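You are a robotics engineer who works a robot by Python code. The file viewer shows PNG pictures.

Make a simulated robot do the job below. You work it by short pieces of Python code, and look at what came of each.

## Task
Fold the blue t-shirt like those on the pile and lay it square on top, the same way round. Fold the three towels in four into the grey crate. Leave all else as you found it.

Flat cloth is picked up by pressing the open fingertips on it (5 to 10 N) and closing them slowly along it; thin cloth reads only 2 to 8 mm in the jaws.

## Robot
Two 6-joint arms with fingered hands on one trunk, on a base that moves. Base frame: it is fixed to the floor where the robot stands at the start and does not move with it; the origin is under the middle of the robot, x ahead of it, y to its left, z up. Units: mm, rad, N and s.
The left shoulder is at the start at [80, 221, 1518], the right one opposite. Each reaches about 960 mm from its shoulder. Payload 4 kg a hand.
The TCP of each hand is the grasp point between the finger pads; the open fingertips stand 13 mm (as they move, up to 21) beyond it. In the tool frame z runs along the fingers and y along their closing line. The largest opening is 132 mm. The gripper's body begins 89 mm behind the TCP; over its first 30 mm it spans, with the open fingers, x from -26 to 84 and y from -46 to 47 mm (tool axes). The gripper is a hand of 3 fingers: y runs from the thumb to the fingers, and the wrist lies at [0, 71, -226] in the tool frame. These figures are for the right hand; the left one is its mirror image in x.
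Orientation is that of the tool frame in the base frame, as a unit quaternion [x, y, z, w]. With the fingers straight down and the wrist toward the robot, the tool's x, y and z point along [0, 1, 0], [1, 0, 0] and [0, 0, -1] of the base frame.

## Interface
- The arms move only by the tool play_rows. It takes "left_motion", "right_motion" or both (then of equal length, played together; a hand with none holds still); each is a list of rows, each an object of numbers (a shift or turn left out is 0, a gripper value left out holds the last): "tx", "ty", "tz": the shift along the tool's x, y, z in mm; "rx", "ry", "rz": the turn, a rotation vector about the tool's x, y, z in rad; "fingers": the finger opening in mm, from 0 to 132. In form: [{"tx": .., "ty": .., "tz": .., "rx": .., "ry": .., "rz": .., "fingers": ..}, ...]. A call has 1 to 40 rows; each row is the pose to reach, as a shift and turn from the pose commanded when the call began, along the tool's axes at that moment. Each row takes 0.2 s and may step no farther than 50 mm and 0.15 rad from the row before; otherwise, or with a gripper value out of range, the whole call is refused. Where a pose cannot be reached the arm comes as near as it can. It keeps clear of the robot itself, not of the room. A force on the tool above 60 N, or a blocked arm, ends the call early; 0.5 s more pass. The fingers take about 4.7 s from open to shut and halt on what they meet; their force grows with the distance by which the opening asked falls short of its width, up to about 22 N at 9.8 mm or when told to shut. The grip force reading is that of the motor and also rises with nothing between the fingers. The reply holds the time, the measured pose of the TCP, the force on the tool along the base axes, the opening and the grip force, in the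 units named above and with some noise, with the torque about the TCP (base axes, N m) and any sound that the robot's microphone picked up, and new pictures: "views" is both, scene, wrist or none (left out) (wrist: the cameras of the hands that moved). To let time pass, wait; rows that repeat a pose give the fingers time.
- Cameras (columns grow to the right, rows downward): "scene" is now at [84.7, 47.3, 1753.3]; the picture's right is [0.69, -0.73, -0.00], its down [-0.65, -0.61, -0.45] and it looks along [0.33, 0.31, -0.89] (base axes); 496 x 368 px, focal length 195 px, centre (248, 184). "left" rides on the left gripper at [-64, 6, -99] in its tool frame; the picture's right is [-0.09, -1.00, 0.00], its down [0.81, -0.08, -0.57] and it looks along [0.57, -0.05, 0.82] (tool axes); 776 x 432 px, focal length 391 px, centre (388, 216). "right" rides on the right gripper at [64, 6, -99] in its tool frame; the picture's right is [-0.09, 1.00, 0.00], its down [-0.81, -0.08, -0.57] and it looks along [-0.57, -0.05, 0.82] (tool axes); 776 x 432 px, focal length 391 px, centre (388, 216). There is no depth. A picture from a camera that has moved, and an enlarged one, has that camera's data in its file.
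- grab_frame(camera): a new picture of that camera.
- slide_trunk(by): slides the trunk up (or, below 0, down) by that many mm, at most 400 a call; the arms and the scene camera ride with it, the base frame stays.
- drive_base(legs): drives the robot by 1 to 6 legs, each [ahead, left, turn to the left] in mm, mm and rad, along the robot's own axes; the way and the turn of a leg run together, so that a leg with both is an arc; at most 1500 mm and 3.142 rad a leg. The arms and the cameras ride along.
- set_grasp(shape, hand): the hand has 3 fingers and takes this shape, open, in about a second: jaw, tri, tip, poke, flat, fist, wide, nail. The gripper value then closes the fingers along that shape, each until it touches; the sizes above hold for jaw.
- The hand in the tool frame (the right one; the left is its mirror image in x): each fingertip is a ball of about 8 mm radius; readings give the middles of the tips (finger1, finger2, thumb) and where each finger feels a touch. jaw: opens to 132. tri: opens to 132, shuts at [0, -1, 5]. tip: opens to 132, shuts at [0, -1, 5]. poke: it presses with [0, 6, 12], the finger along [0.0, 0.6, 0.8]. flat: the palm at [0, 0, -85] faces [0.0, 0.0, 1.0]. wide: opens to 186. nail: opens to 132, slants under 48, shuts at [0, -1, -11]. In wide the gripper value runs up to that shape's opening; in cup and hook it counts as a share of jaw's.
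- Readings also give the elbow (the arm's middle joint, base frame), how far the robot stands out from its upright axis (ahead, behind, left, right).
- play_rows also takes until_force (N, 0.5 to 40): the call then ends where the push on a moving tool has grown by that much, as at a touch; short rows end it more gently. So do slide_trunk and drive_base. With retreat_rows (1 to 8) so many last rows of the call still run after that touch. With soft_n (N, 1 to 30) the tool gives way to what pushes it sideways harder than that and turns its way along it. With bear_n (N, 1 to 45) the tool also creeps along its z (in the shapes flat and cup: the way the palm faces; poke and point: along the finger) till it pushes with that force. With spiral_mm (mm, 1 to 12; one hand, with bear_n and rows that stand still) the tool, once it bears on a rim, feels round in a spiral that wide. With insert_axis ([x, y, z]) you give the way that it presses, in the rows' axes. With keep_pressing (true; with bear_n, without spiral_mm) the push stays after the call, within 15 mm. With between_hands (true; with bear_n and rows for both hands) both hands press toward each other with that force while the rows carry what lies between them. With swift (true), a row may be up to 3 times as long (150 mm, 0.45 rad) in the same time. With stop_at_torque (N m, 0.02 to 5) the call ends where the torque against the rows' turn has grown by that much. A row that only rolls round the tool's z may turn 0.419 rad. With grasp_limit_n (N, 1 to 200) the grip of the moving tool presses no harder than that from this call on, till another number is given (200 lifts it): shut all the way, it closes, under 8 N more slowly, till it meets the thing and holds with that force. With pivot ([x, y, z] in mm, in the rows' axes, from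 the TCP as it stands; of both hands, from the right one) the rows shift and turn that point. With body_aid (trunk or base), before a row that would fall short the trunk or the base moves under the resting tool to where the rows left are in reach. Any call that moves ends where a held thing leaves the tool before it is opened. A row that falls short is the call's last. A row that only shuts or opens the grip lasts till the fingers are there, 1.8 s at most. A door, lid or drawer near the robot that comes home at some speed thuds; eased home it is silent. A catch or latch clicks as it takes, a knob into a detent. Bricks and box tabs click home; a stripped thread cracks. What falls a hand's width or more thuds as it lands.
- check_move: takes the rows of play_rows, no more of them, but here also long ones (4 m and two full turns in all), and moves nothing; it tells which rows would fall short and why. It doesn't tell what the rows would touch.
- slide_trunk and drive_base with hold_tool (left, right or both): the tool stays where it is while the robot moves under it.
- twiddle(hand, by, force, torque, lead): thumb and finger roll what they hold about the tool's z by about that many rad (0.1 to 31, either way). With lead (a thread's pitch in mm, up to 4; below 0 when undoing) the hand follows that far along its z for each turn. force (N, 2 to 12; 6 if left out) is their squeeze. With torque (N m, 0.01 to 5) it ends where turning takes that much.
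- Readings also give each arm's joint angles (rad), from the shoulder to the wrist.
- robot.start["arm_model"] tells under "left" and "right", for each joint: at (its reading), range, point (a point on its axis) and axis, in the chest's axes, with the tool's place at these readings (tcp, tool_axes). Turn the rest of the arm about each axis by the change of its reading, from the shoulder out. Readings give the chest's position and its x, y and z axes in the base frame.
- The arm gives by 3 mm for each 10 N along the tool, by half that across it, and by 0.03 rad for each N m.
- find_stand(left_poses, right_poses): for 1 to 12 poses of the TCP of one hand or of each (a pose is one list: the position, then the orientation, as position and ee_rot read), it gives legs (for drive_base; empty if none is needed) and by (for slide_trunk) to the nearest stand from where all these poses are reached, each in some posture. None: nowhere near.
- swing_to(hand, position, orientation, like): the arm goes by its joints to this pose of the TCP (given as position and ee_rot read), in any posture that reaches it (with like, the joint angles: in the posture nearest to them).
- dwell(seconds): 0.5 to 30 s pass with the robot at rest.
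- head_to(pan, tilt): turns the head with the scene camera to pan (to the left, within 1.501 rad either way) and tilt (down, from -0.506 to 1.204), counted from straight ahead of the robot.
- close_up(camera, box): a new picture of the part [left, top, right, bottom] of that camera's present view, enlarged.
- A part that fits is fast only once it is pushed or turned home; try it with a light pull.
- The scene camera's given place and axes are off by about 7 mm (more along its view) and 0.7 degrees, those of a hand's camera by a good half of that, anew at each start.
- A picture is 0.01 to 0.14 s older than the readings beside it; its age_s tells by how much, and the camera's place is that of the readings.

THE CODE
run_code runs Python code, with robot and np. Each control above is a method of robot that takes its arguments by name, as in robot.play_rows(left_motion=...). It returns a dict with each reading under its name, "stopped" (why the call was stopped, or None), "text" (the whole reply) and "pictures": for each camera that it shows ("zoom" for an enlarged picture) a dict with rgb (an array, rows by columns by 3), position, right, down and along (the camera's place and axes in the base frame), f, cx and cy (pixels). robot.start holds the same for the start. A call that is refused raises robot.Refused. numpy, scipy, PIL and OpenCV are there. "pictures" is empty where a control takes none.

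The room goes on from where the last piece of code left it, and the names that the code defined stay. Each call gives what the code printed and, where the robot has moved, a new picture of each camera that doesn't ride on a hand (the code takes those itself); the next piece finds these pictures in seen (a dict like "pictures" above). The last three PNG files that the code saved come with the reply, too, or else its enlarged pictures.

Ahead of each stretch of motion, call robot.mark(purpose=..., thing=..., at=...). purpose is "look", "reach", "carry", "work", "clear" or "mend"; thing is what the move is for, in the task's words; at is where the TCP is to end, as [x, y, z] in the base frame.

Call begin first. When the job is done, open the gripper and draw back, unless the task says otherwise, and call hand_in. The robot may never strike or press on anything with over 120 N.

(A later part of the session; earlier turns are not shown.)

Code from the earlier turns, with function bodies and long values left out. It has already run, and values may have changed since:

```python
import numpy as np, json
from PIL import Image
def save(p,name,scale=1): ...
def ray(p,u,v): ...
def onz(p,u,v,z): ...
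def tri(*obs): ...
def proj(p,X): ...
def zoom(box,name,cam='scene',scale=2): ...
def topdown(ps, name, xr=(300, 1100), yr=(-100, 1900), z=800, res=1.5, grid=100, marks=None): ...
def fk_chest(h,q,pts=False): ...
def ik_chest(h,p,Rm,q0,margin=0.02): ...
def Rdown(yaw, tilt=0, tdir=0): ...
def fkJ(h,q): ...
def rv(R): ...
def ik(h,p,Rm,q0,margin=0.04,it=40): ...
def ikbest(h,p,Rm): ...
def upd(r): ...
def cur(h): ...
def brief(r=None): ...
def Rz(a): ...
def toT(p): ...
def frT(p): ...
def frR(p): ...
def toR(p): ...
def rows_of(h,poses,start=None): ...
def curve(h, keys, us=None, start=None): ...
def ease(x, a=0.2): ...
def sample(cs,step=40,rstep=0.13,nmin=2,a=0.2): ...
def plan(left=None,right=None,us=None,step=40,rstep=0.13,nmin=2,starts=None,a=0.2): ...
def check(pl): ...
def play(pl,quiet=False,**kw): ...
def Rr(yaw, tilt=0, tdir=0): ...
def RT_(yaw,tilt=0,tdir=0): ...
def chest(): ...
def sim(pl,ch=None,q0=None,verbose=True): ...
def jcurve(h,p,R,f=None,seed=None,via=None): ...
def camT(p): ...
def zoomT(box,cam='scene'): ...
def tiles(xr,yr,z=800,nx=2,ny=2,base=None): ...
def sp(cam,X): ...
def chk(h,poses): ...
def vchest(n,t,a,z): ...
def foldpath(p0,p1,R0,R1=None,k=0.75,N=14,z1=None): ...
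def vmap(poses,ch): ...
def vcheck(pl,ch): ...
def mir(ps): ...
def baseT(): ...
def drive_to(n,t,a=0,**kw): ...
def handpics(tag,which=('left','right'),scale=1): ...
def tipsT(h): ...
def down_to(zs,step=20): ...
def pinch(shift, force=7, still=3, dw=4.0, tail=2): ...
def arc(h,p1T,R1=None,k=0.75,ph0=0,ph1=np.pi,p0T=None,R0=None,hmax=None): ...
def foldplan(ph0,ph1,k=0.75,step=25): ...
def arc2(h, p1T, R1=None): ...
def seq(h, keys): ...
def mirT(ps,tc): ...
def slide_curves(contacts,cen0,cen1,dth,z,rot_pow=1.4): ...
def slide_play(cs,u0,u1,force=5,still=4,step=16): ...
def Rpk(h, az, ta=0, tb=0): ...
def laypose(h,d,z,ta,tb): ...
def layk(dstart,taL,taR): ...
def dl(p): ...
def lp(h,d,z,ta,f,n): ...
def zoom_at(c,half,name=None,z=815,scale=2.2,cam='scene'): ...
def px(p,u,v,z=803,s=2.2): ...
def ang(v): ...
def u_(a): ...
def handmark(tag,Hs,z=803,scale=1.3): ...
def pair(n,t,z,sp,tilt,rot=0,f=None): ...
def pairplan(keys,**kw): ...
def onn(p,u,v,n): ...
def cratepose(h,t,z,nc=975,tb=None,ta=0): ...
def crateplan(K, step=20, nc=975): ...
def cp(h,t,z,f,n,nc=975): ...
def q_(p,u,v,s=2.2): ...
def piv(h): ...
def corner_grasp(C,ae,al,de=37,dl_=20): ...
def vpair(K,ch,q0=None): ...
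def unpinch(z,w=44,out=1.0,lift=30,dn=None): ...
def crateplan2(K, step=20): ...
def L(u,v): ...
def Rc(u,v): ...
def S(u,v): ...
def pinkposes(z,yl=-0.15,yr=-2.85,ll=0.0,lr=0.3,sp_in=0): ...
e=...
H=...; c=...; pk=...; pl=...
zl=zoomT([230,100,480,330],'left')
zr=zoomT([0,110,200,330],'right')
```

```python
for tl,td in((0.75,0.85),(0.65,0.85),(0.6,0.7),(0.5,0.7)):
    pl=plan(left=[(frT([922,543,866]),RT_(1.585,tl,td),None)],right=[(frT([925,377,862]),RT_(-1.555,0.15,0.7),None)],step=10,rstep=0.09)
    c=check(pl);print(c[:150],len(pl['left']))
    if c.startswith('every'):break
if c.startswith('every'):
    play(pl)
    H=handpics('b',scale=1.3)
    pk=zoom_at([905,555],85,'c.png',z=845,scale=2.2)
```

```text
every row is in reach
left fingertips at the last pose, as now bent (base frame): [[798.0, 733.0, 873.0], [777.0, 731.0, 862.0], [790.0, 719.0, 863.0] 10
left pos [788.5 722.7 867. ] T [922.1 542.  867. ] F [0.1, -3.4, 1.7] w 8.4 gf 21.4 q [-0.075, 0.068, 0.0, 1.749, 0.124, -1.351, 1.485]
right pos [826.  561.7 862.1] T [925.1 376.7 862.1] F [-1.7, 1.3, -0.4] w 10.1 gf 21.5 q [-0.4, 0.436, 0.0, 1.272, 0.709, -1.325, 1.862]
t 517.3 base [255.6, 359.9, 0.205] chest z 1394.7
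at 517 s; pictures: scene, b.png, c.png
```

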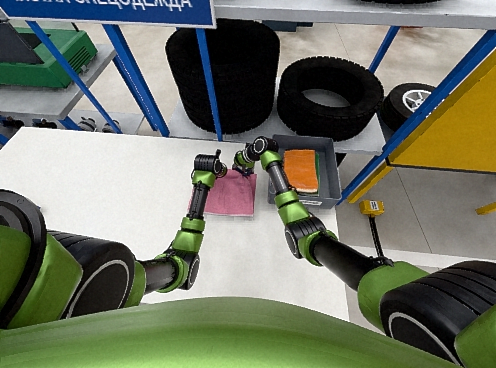

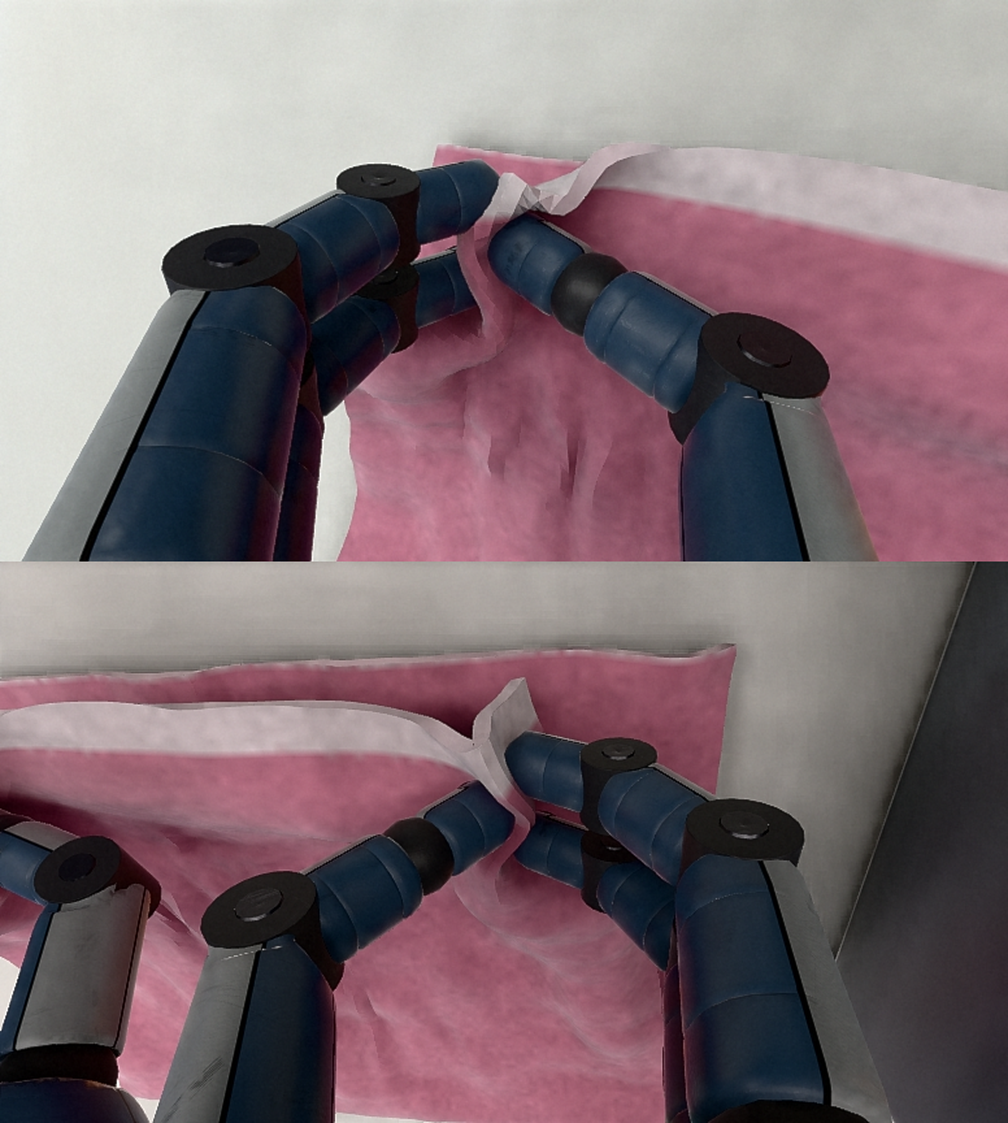

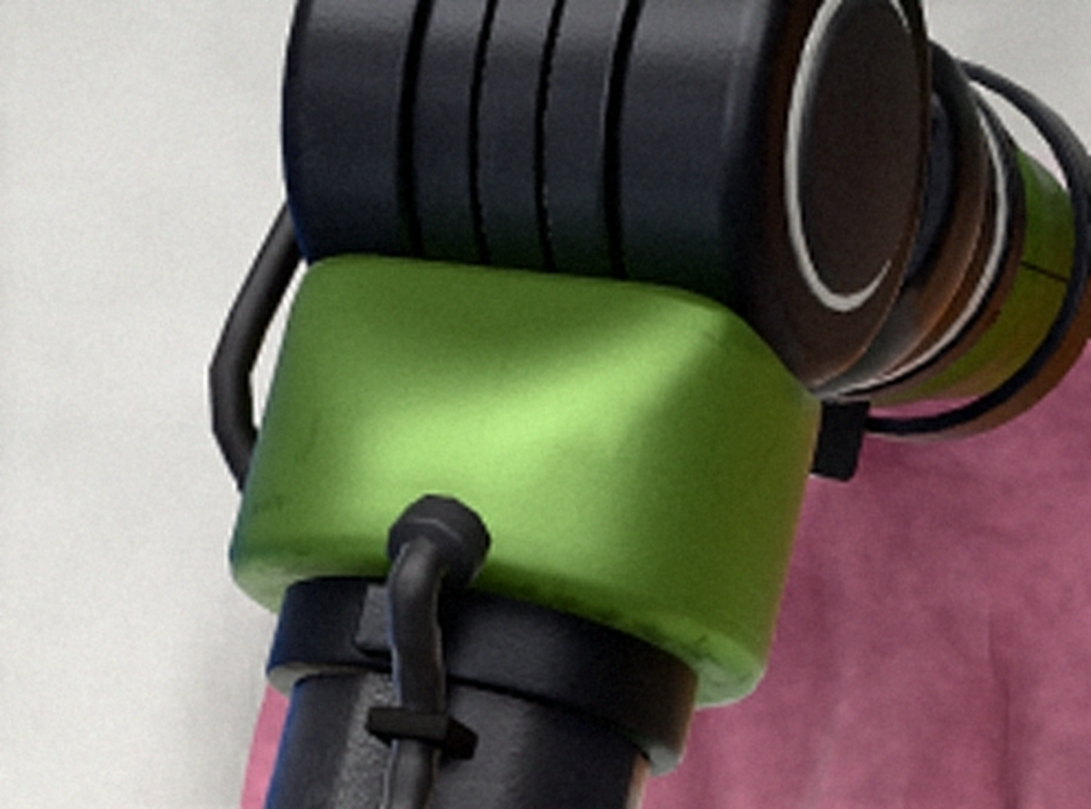

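```python
pl=plan(left=[(frT([934,547,848]),RT_(1.585,0.78,0.9),None),(frT([935,538,828]),RT_(1.585,0.7,0.9),None),(frT([933,532.5,821]),RT_(1.585,0.1,0.9),None)],
        right=[(frT([933,380,848]),RT_(-1.555,0.12,0.7),None),(frT([936,371,830]),RT_(-1.555,0.06,0.7),None),(frT([936,365.5,821]),RT_(-1.555),None)],us=[0.25,0.5,1],step=9,rstep=0.12)
c=check(pl);print(c[:150],len(pl['left']))
if c.startswith('every'):
    play(pl)
    H=handpics('b',scale=1.3)
    pk=zoom_at([905,500],130,'c.png',z=815,scale=2.2)
```

```text
every row is in reach
left fingertips at the last pose, as now bent (base frame): [[811.0, 727.0, 818.0], [788.0, 722.0, 816.0], [802.0, 711.0, 820.0] 16
left pos [801.3 717.2 822.3] T [933.5 533.9 822.3] F [0.6, -1.9, 3.6] w 8.0 gf 21.6 q [0.134, 0.372, 0.0, 1.297, 0.621, -1.667, 1.492]
right pos [840.3 553.4 822.5] T [937.4 365.6 822.5] F [-1.3, 1.2, 3.2] w 10.1 gf 21.9 q [-0.393, 0.565, 0.0, 0.974, 0.667, -1.302, 1.84]
t 520.9 base [255.6, 359.9, 0.205] chest z 1394.7
at 521 s; pictures: scene, b.png, c.png
```

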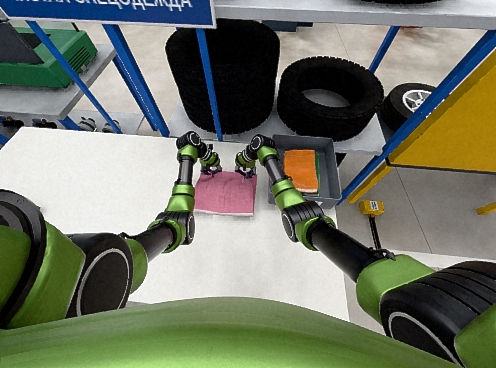

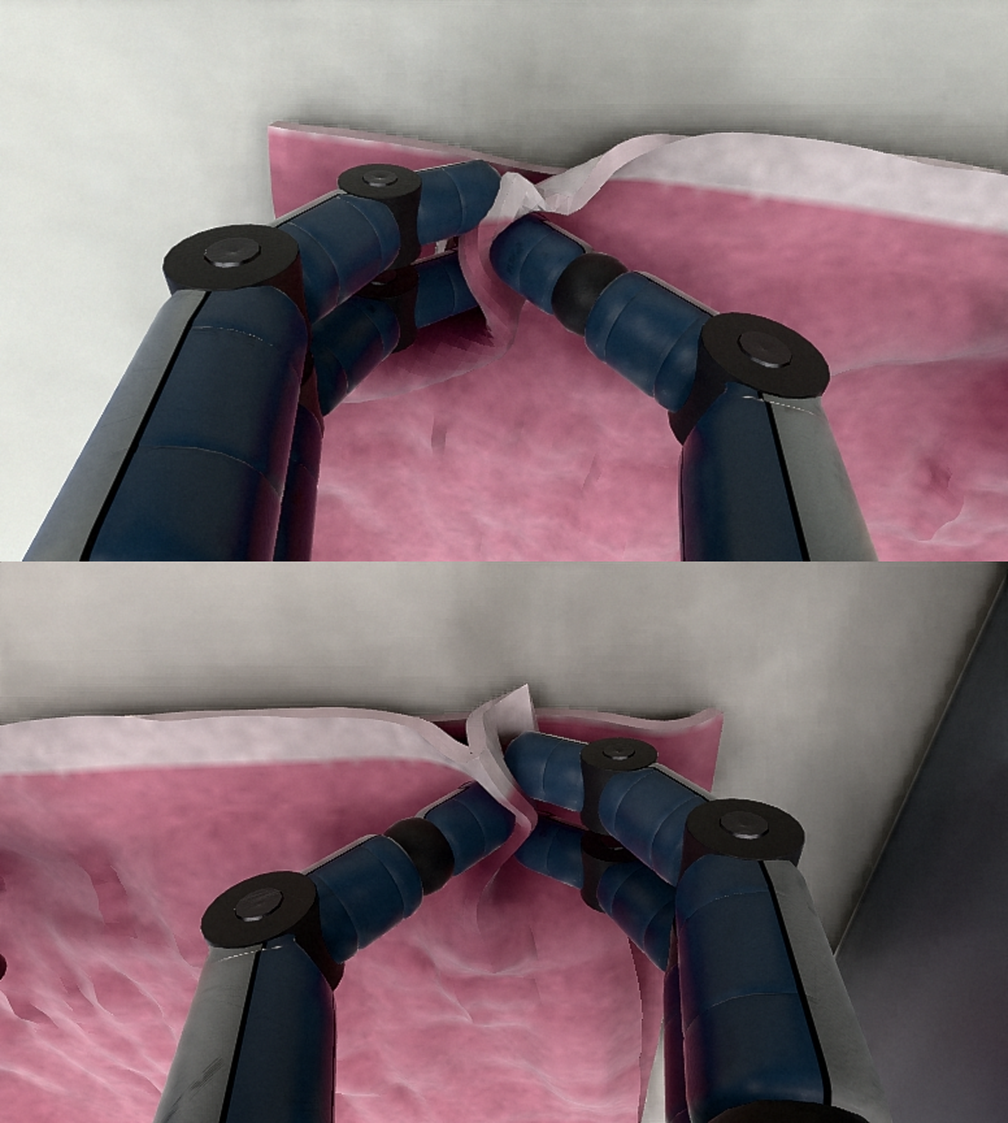

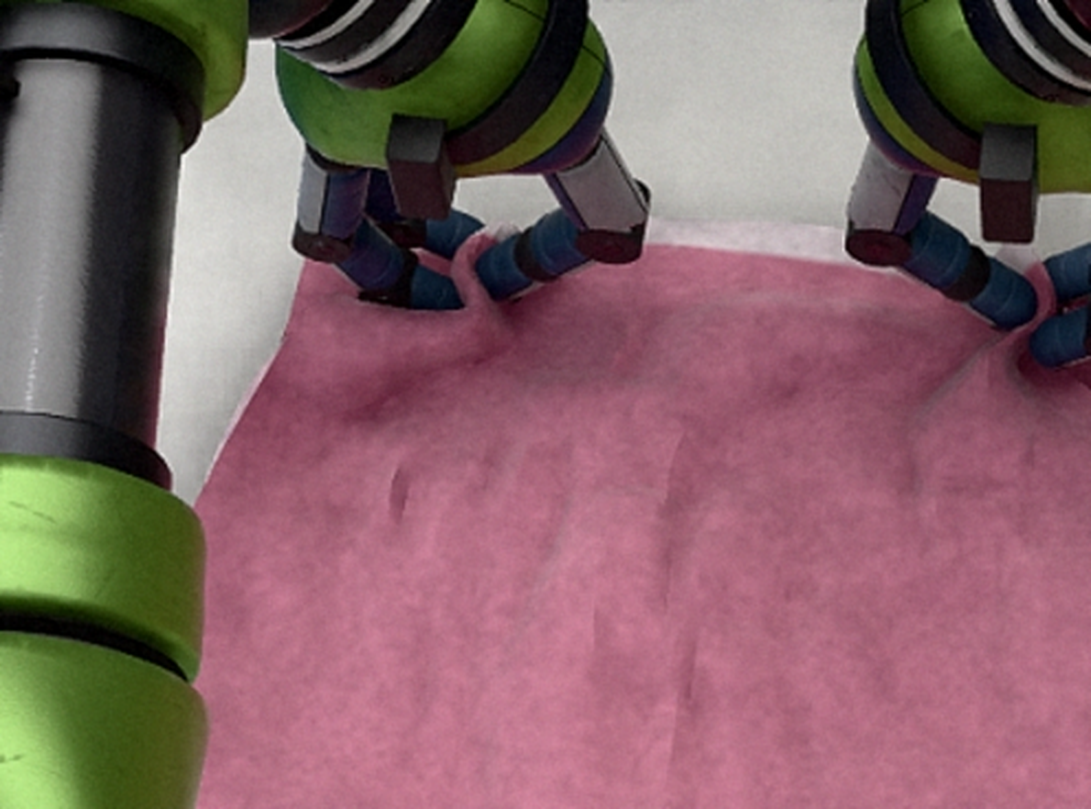

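```python
pl=unpinch(821.5,w=48)
c=check(pl);print(c[:150],len(pl['left']))
if c.startswith('every'):
    robot.mark(purpose='clear',thing='pink towel',at=frT([935,450,852]).tolist())
    play(pl)
    H=handpics('b',scale=1.3)
    pk=zoom_at([850,460],170,'c.png',z=810,scale=2.2)
```

```text
every row is in reach
left fingertips at the last pose, as now bent (base frame): [[805.0, 752.0, 847.0], [782.0, 746.0, 846.0], [797.0, 735.0, 849.0] 14
left pos [795.  741.4 849.2] T [932.4 558.9 849.2] F [-0.4, -1.4, 0.1] w 27.6 gf 1.1 q [0.182, 0.38, 0.0, 1.363, 0.63, -1.756, 1.497]
right pos [844.7 528.2 849.7] T [936.4 340.  849.7] F [-1.1, -1.7, 0.2] w 47.6 gf 0.0 q [-0.353, 0.52, 0.0, 1.129, 0.658, -1.415, 1.876]
t 524.4 base [255.6, 359.9, 0.205] chest z 1394.7
at 524 s; pictures: scene, b.png, c.png
```

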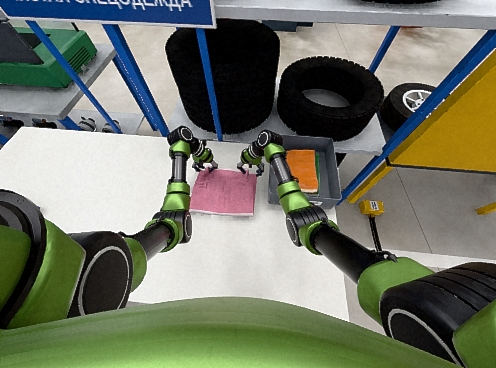

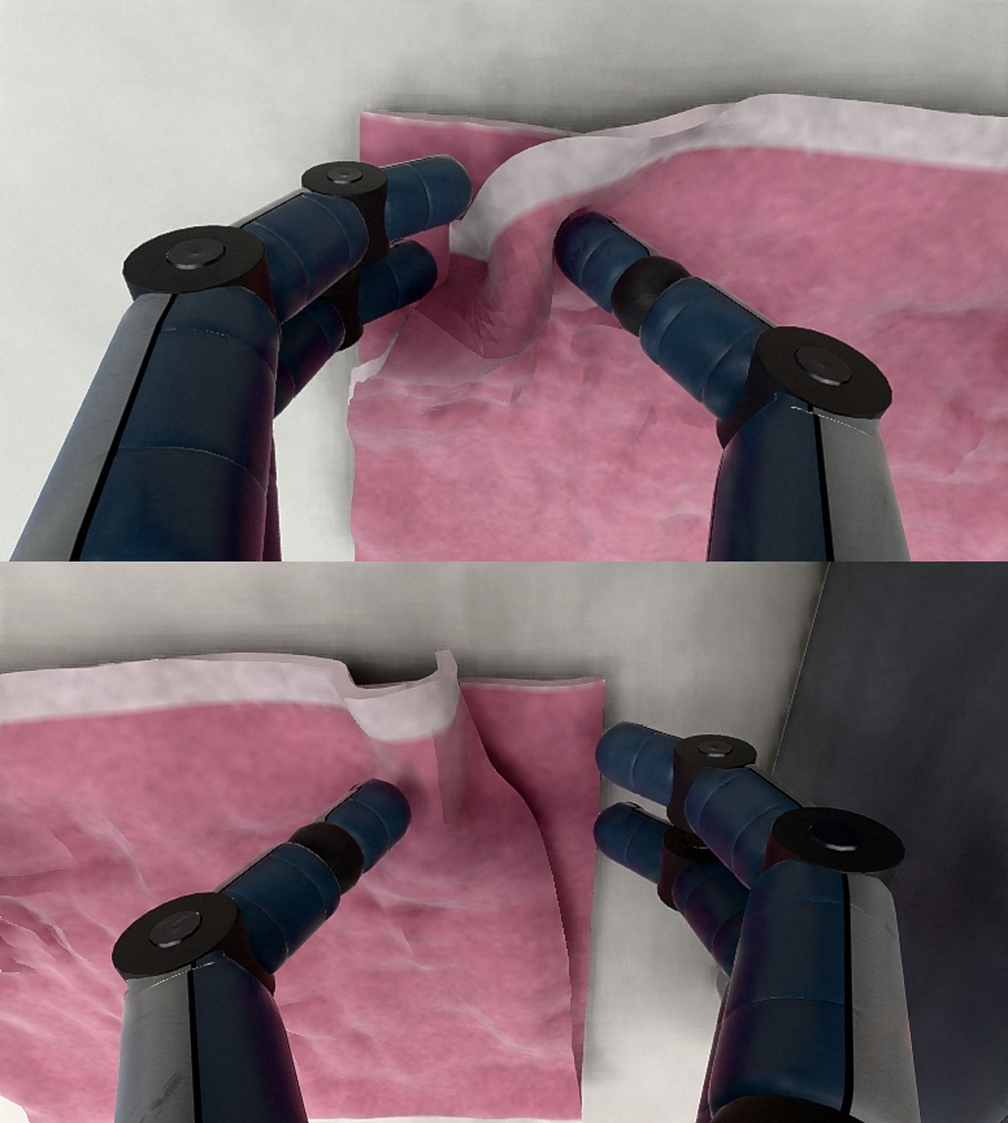

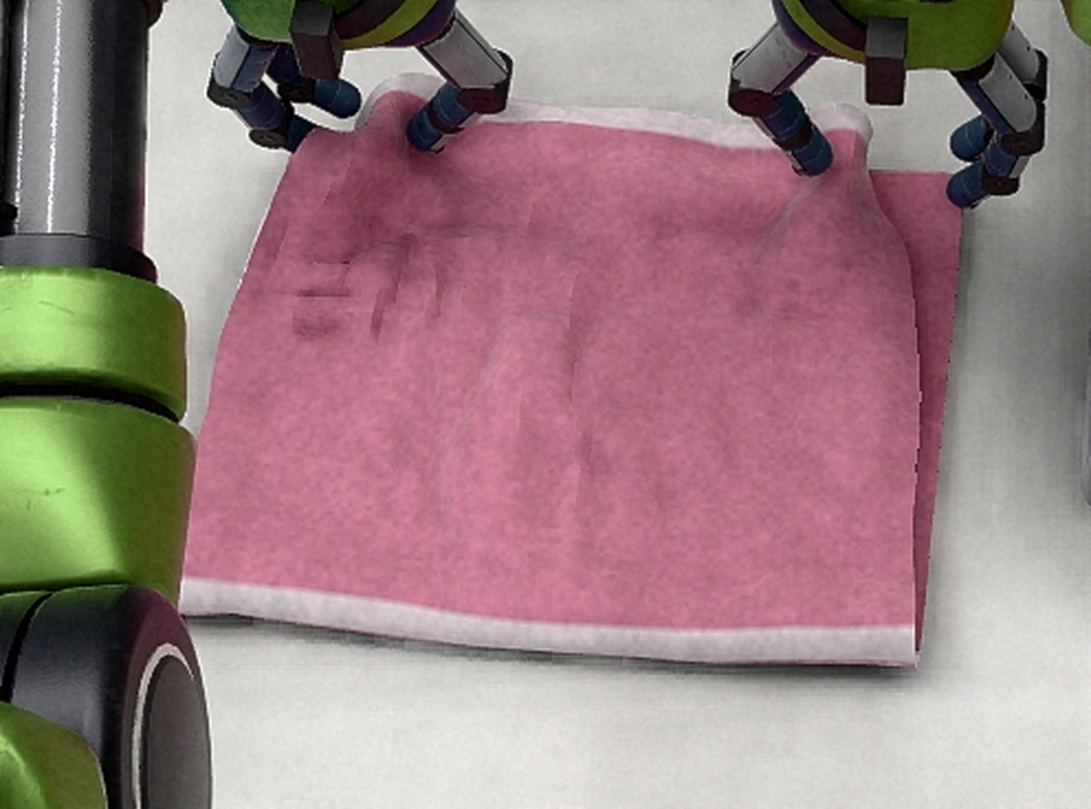

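```python
print([px(pk,u,v,z).round() for u,v,z in[(917,666,806),(185,614,806),(550,648,806),(962,174,804),(620,108,812)]])
pl=plan(left=[(frT([926,558,882]),RT_(1.58),40),(frT([815,520,888]),RT_(1.58),46),(frT([752,460,860]),RT_(1.57),46)],
        right=[(frT([936,345,882]),RT_(-1.56),46),(frT([940,410,888]),RT_(-1.56,0.03),46),(frT([931,461,860]),RT_(-1.57,0.05),46)],us=[0.2,0.6,1],step=30)
c=check(pl);print(c[:150],len(pl['left']))
if c.startswith('every'):
    robot.mark(purpose='reach',thing='pink towel',at=frT([931,461,826]).tolist())
    play(pl)
    H=handpics('b');handmark('b',H,z=810)
    pk=zoom_at([850,460],170,'c.png',z=810,scale=2.2)
```

```text
[array([735., 311., 806.]), array([728., 597., 806.]), array([728., 453., 806.]), array([962., 311., 804.]), array([976., 463., 812.])]
every row is in reach
left fingertips at the last pose, as now bent (base frame): [[648.0, 624.0, 855.0], [623.0, 626.0, 855.0], [645.0, 585.0, 857.0] 16
left pos [639.5 606.5 859.8] T [752.1 459.5 859.8] F [0.1, -1.5, 0.4] w 44.4 gf 0.1 q [0.035, -0.082, 0.0, 1.965, 0.723, -1.826, 1.751]
right pos [814.4 646.3 860.4] T [931.5 461.9 860.4] F [-0.5, -1.5, 0.2] w 45.8 gf 0.0 q [-0.552, 0.667, 0.0, 0.909, 0.604, -1.206, 1.984]
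t 528.4 base [255.6, 359.9, 0.205] chest z 1394.7
at 528 s; pictures: scene, b.png, c.png
```

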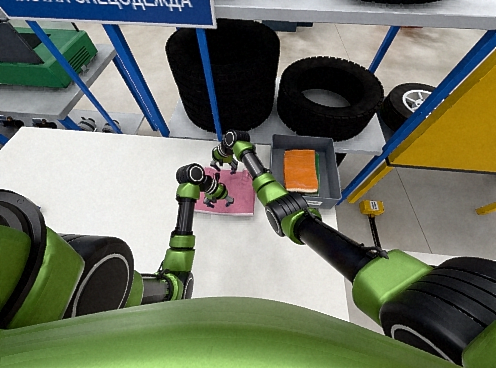

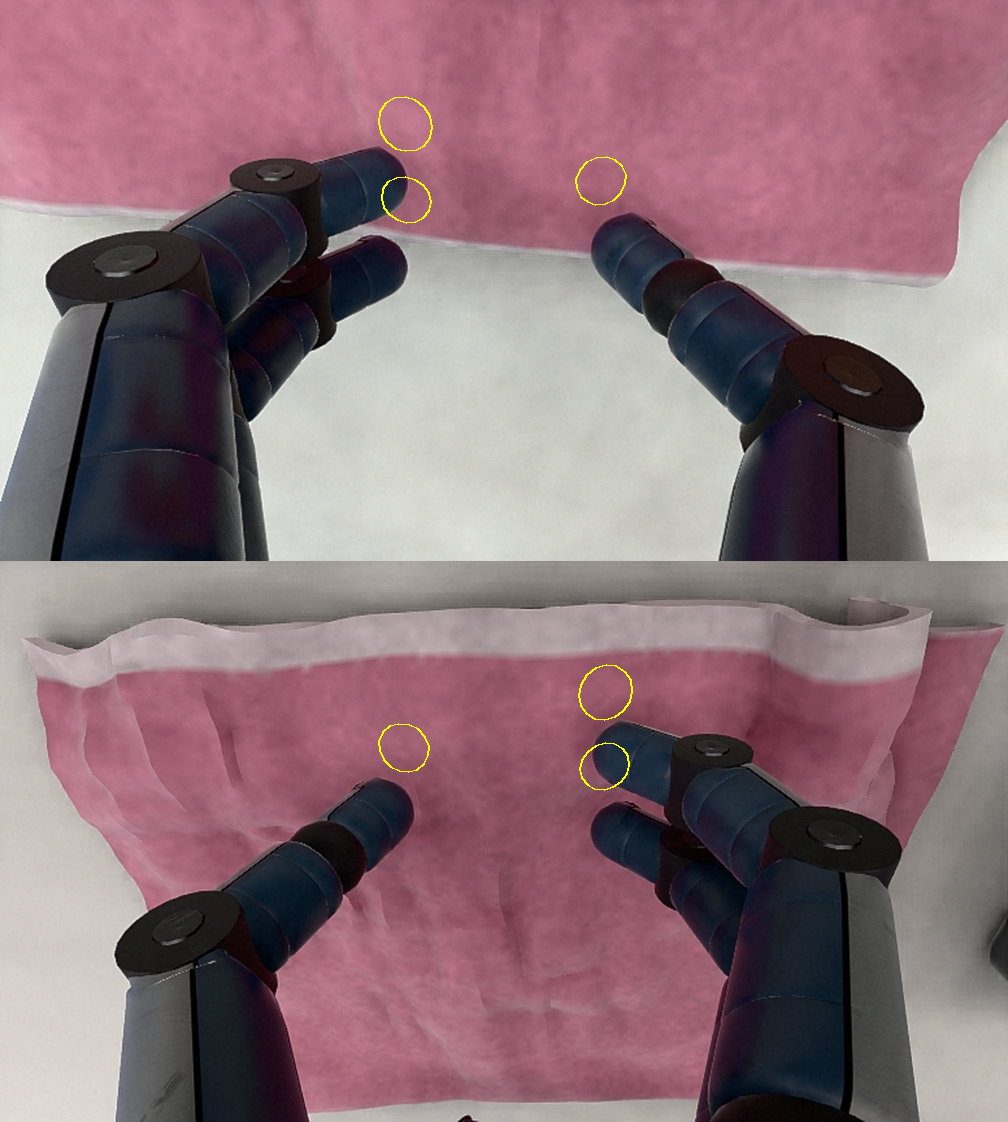

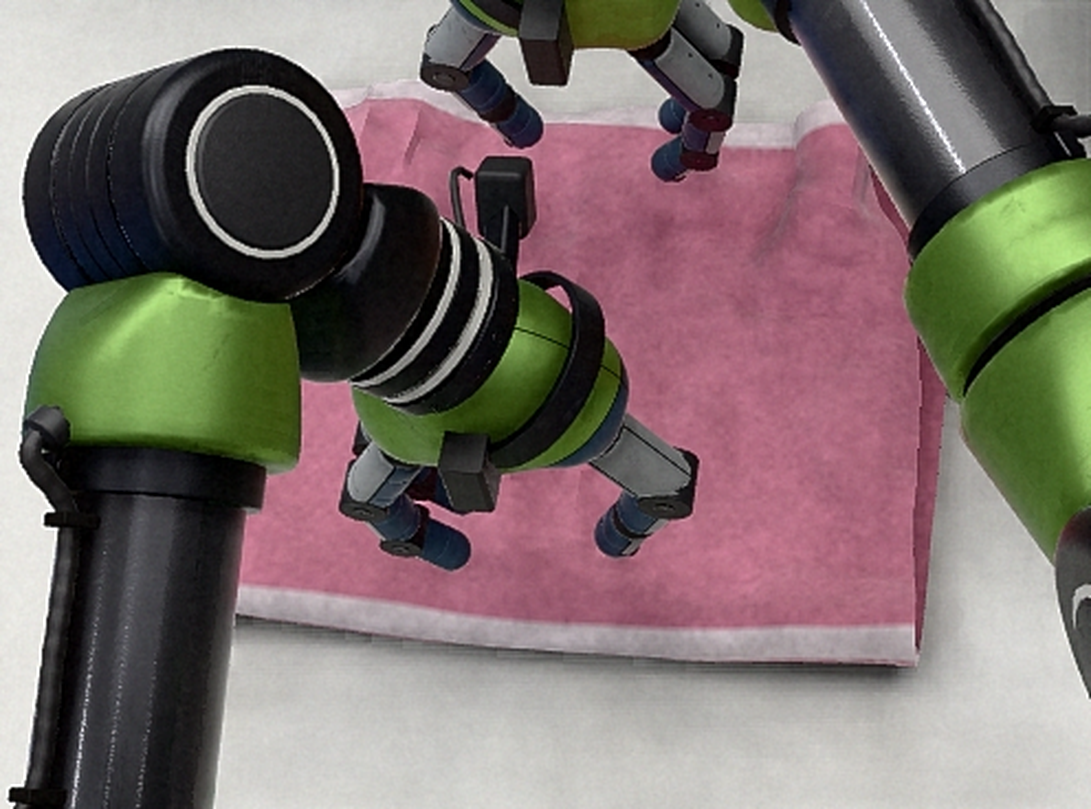

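```python
pl=plan(left=[(frT([756,459.5,826]),RT_(1.57),None)],right=[(frT([935,461.5,826]),RT_(-1.57,0.05),None)],step=13)
c=check(pl);print(c[:100])
if c.startswith('every'):
    play(pl,quiet=True)
    pinch({'left':0,'right':0},force=8)
    H=handpics('b',scale=1.3)
```

```text
every row is in reach
left fingertips at the last pose, as now bent (base frame): [[649.0, 639.0, 82
left pos [644.2 607.5 817. ] T [756.9 459.5 817. ] F [-1.4, 0.2, 8.0] w 16.4 gf 22.2 q [0.033, -0.082, 0.0, 1.84, 0.702, -1.731, 1.663]
right pos [819.2 646.9 817.1] T [936.3 461.4 817.1] F [-0.8, -2.1, 7.0] w 15.7 gf 22.4 q [-0.546, 0.71, 0.0, 0.698, 0.653, -1.054, 1.869]
t 535.6 base [255.6, 359.9, 0.205] chest z 1394.7
at 536 s; pictures: scene, b.png
```

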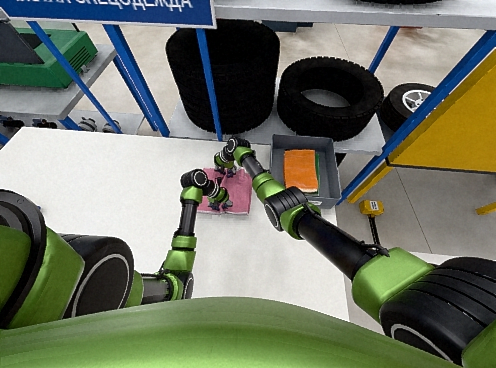

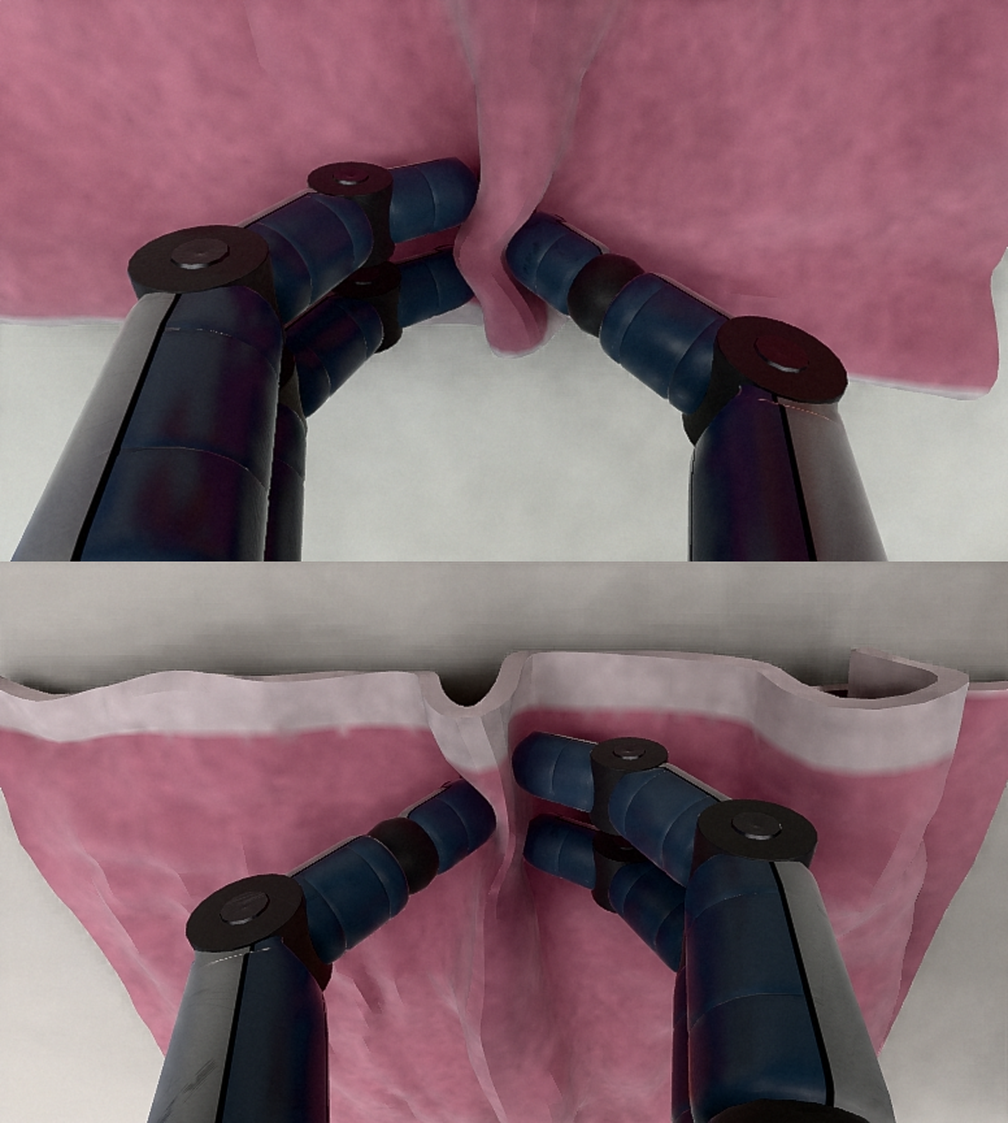

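```python
SPN=179.5
pl=crateplan2([(850,458,900,.1,.06,0),(895,425,1000,.2,.15,0),(950,360,1060,.22,.18,0)],step=24)
c=check(pl);print(c[:100],len(pl['left']))
if c.startswith('every'):
    robot.mark(purpose='carry',thing='pink towel',at=frT([975,45,872]).tolist())
    play(pl)
    H=handpics('b',scale=1.3)
    zr=zoomT([300,0,600,200],'right');save(zr,'a.png',1.5)
```

```text
every row is in reach
left fingertips at the last pose, as now bent (base frame): [[775.0, 549.0, 10 17
left pos [ 766.1  533.6 1057.2] T [ 860.7  361.7 1057.2] F [0.5, -0.8, -0.1] w 15.0 gf 22.0 q [-0.197, 0.34, 0.0, 2.058, 0.719, -1.953, 2.136]
right pos [ 942.   569.5 1056.6] T [1040.2  360.1 1056.6] F [-2.7, -1.6, -0.1] w 15.4 gf 22.1 q [-0.353, 0.81, 0.0, 1.213, 0.578, -1.562, 1.976]
t 539.5 base [255.6, 359.9, 0.205] chest z 1394.7
at 541 s; pictures: scene, b.png, a.png
```

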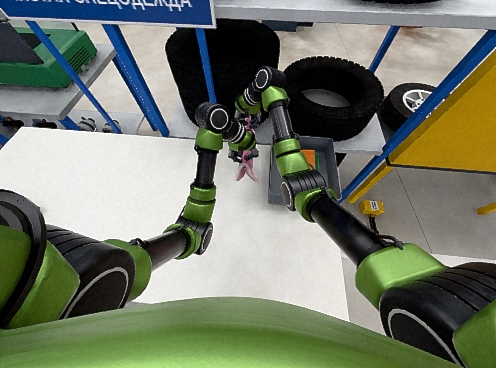

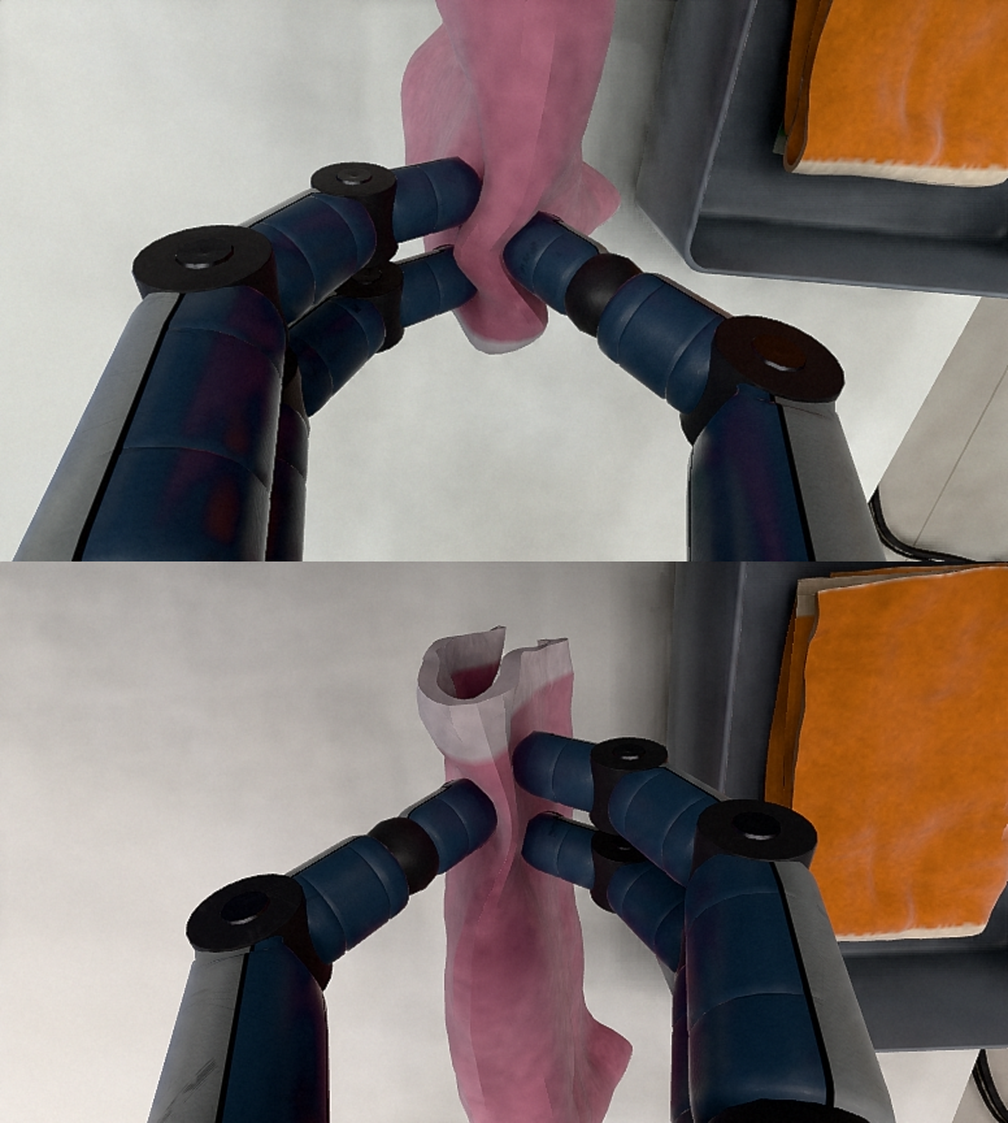

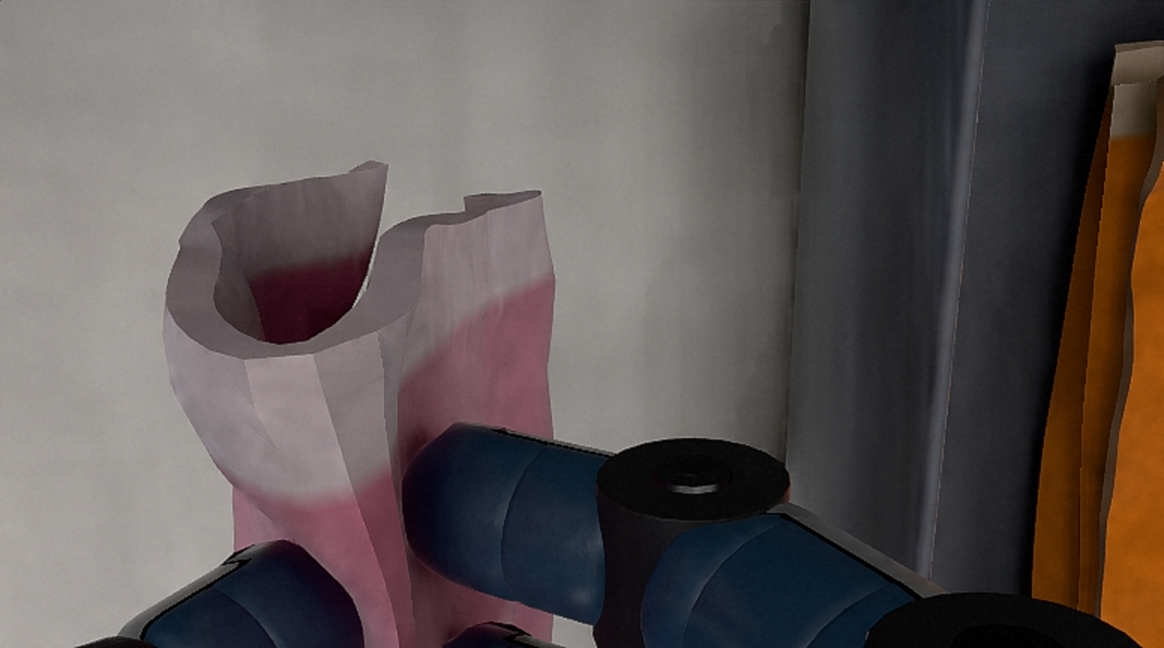

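```python
pk=zoom_at([930,360],110,'c.png',z=930,scale=2.2)
zr=zoomT([310,40,470,170],'right');
im=np.asarray(zr['rgb']).astype(float);Image.fromarray(np.clip(255*(im/255)**0.55,0,255).astype(np.uint8)).resize((1164,648),Image.LANCZOS).save('a.png')
print(tipsT('right').round(1),tipsT('left').round(1))
```

```text
[[1052.2  349.5 1056.1]
 [1029.7  348.7 1050.3]
 [1040.2  369.6 1056.1]] [[ 873.1  373.8 1055. ]
 [ 849.9  373.6 1050.7]
 [ 861.1  352.4 1056.1]]
at 541 s; pictures: c.png, a.png
```

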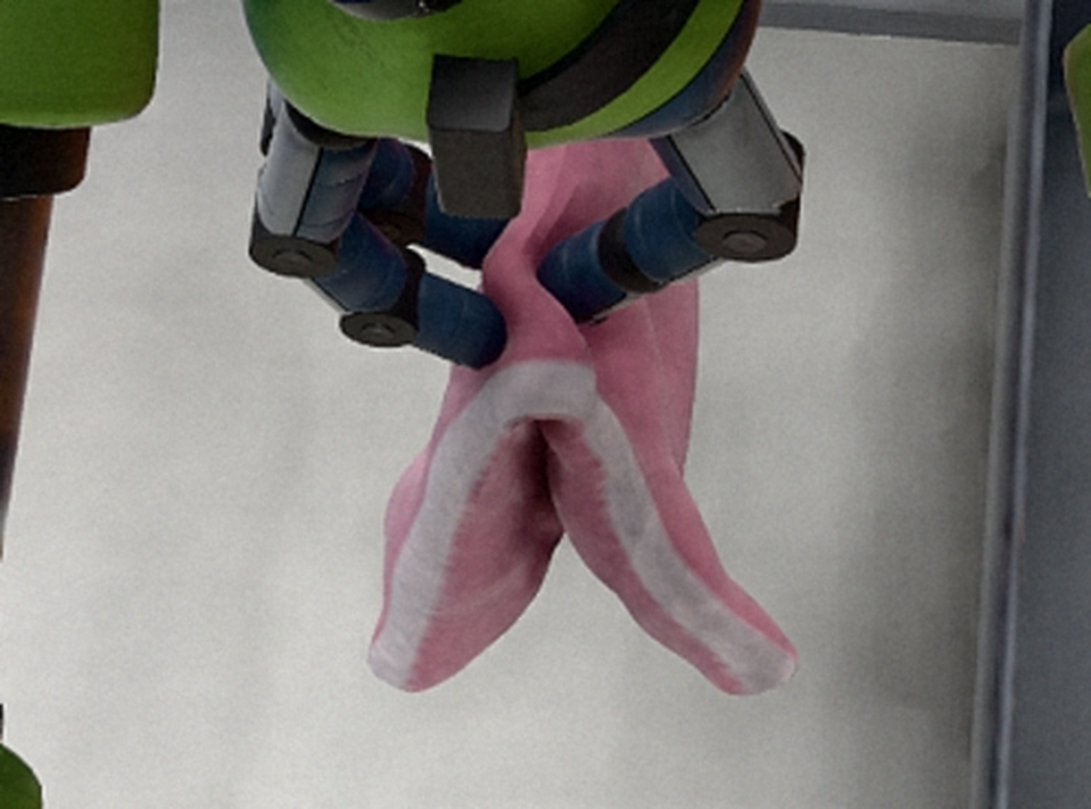

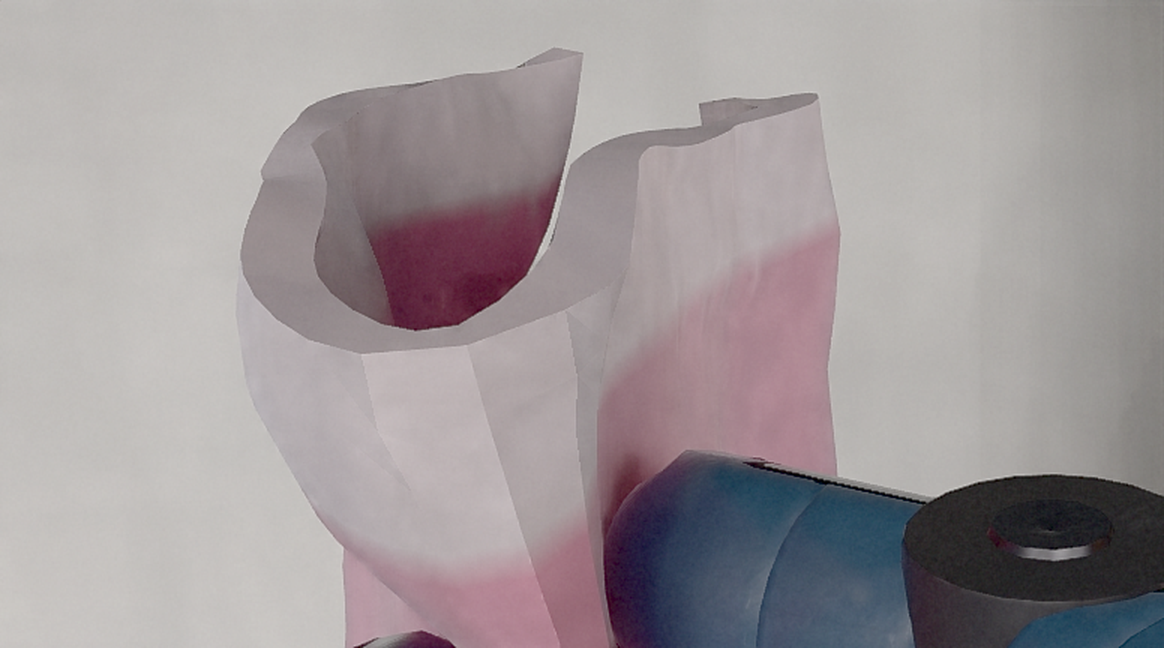

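```python
for ta in(-0.4,-0.3,-0.2):
    pl=crateplan2([(962,325,1072,.22,.2,ta)],step=12)
    c=check(pl);print(c[:120],len(pl['left']))
    if c.startswith('every'):break
if c.startswith('every'):
    robot.mark(purpose='look',thing='pink towel',at=frT([962,325,1072]).tolist())
    play(pl)
    H=handpics('b',scale=1.3)
    zr=zoomT([290,20,560,220],'right');im=np.asarray(zr['rgb']).astype(float);Image.fromarray(np.clip(255*(im/255)**0.7,0,255).astype(np.uint8)).resize((1164,648),Image.LANCZOS).save('a.png')
```

```text
every row is in reach
left fingertips at the last pose, as now bent (base frame): [[795.0, 513.0, 1066.0], [773.0, 507.0 7
left pos [ 785.   500.7 1071.6] T [ 872.3  325.6 1071.6] F [-0.3, -3.3, 0.7] w 14.7 gf 22.2 q [-0.091, 0.305, 0.0, 2.002, 1.096, -1.74, 2.08]
right pos [ 960.5  537.6 1072.1] T [1051.6  325.  1072.1] F [-2.1, -1.2, -0.8] w 14.3 gf 21.8 q [-0.433, 0.929, 0.0, 1.059, 0.182, -1.66, 2.012]
t 542.8 base [255.6, 359.9, 0.205] chest z 1394.7
at 543 s; pictures: scene, b.png, a.png
```

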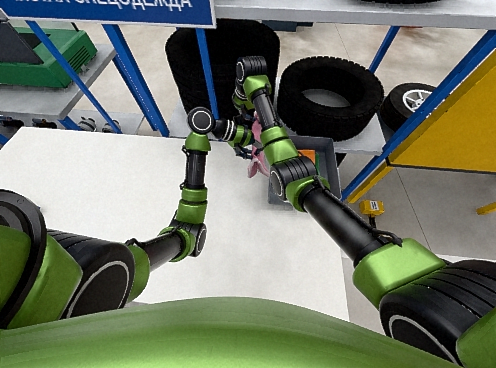

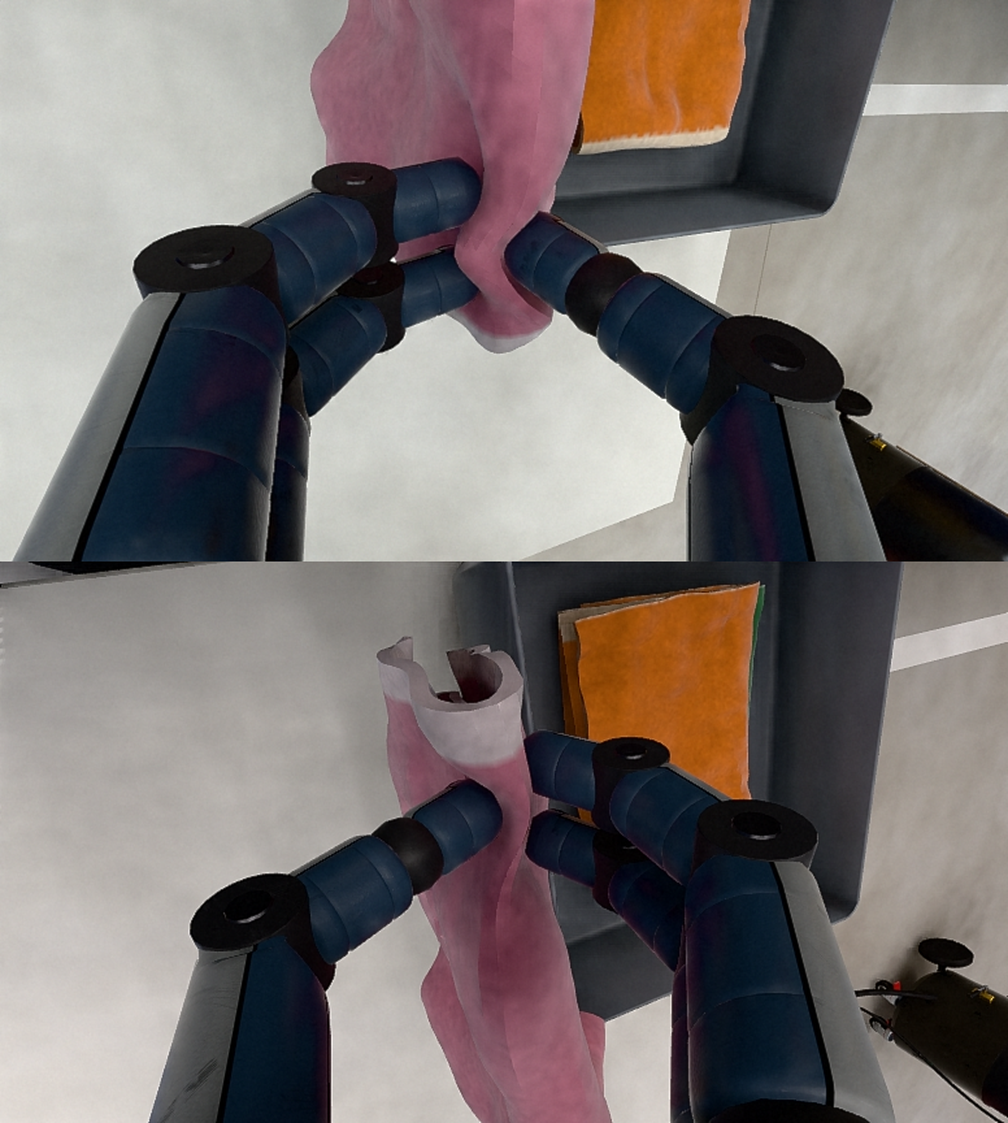

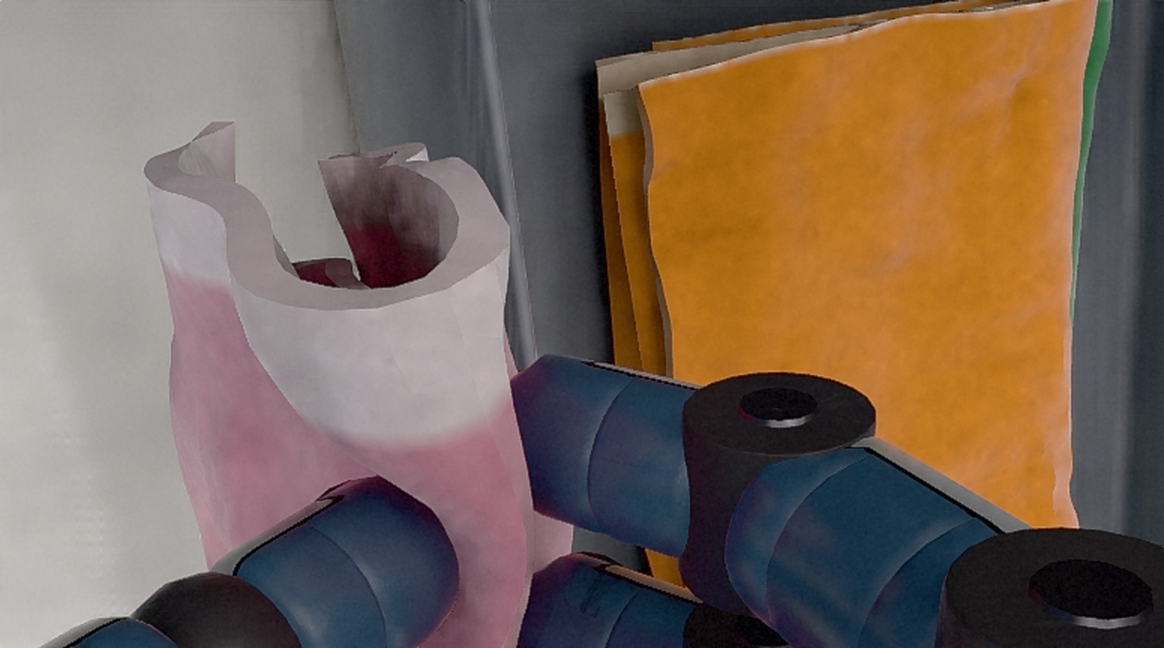

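```python
for z in(935,920,880,840):
    print(z,[onz(zr,u/1.5,v/1.5,z).round().tolist() for u,v in[(222,124),(322,160),(340,260)]])
Lc=H['left']
pk=zoom_at([950,330],120,'c.png',z=930,scale=2.2)
zl=zoomT([200,0,480,200],'left');save(zl,'a.png',1.5)
```

```text
935 [[1095.0, 311.0, 935.0], [1086.0, 294.0, 935.0], [1068.0, 295.0, 935.0]]
920 [[1095.0, 308.0, 920.0], [1086.0, 290.0, 920.0], [1067.0, 291.0, 920.0]]
880 [[1096.0, 300.0, 880.0], [1084.0, 279.0, 880.0], [1062.0, 280.0, 880.0]]
840 [[1096.0, 292.0, 840.0], [1083.0, 268.0, 840.0], [1058.0, 269.0, 840.0]]
at 543 s; pictures: c.png, a.png
```

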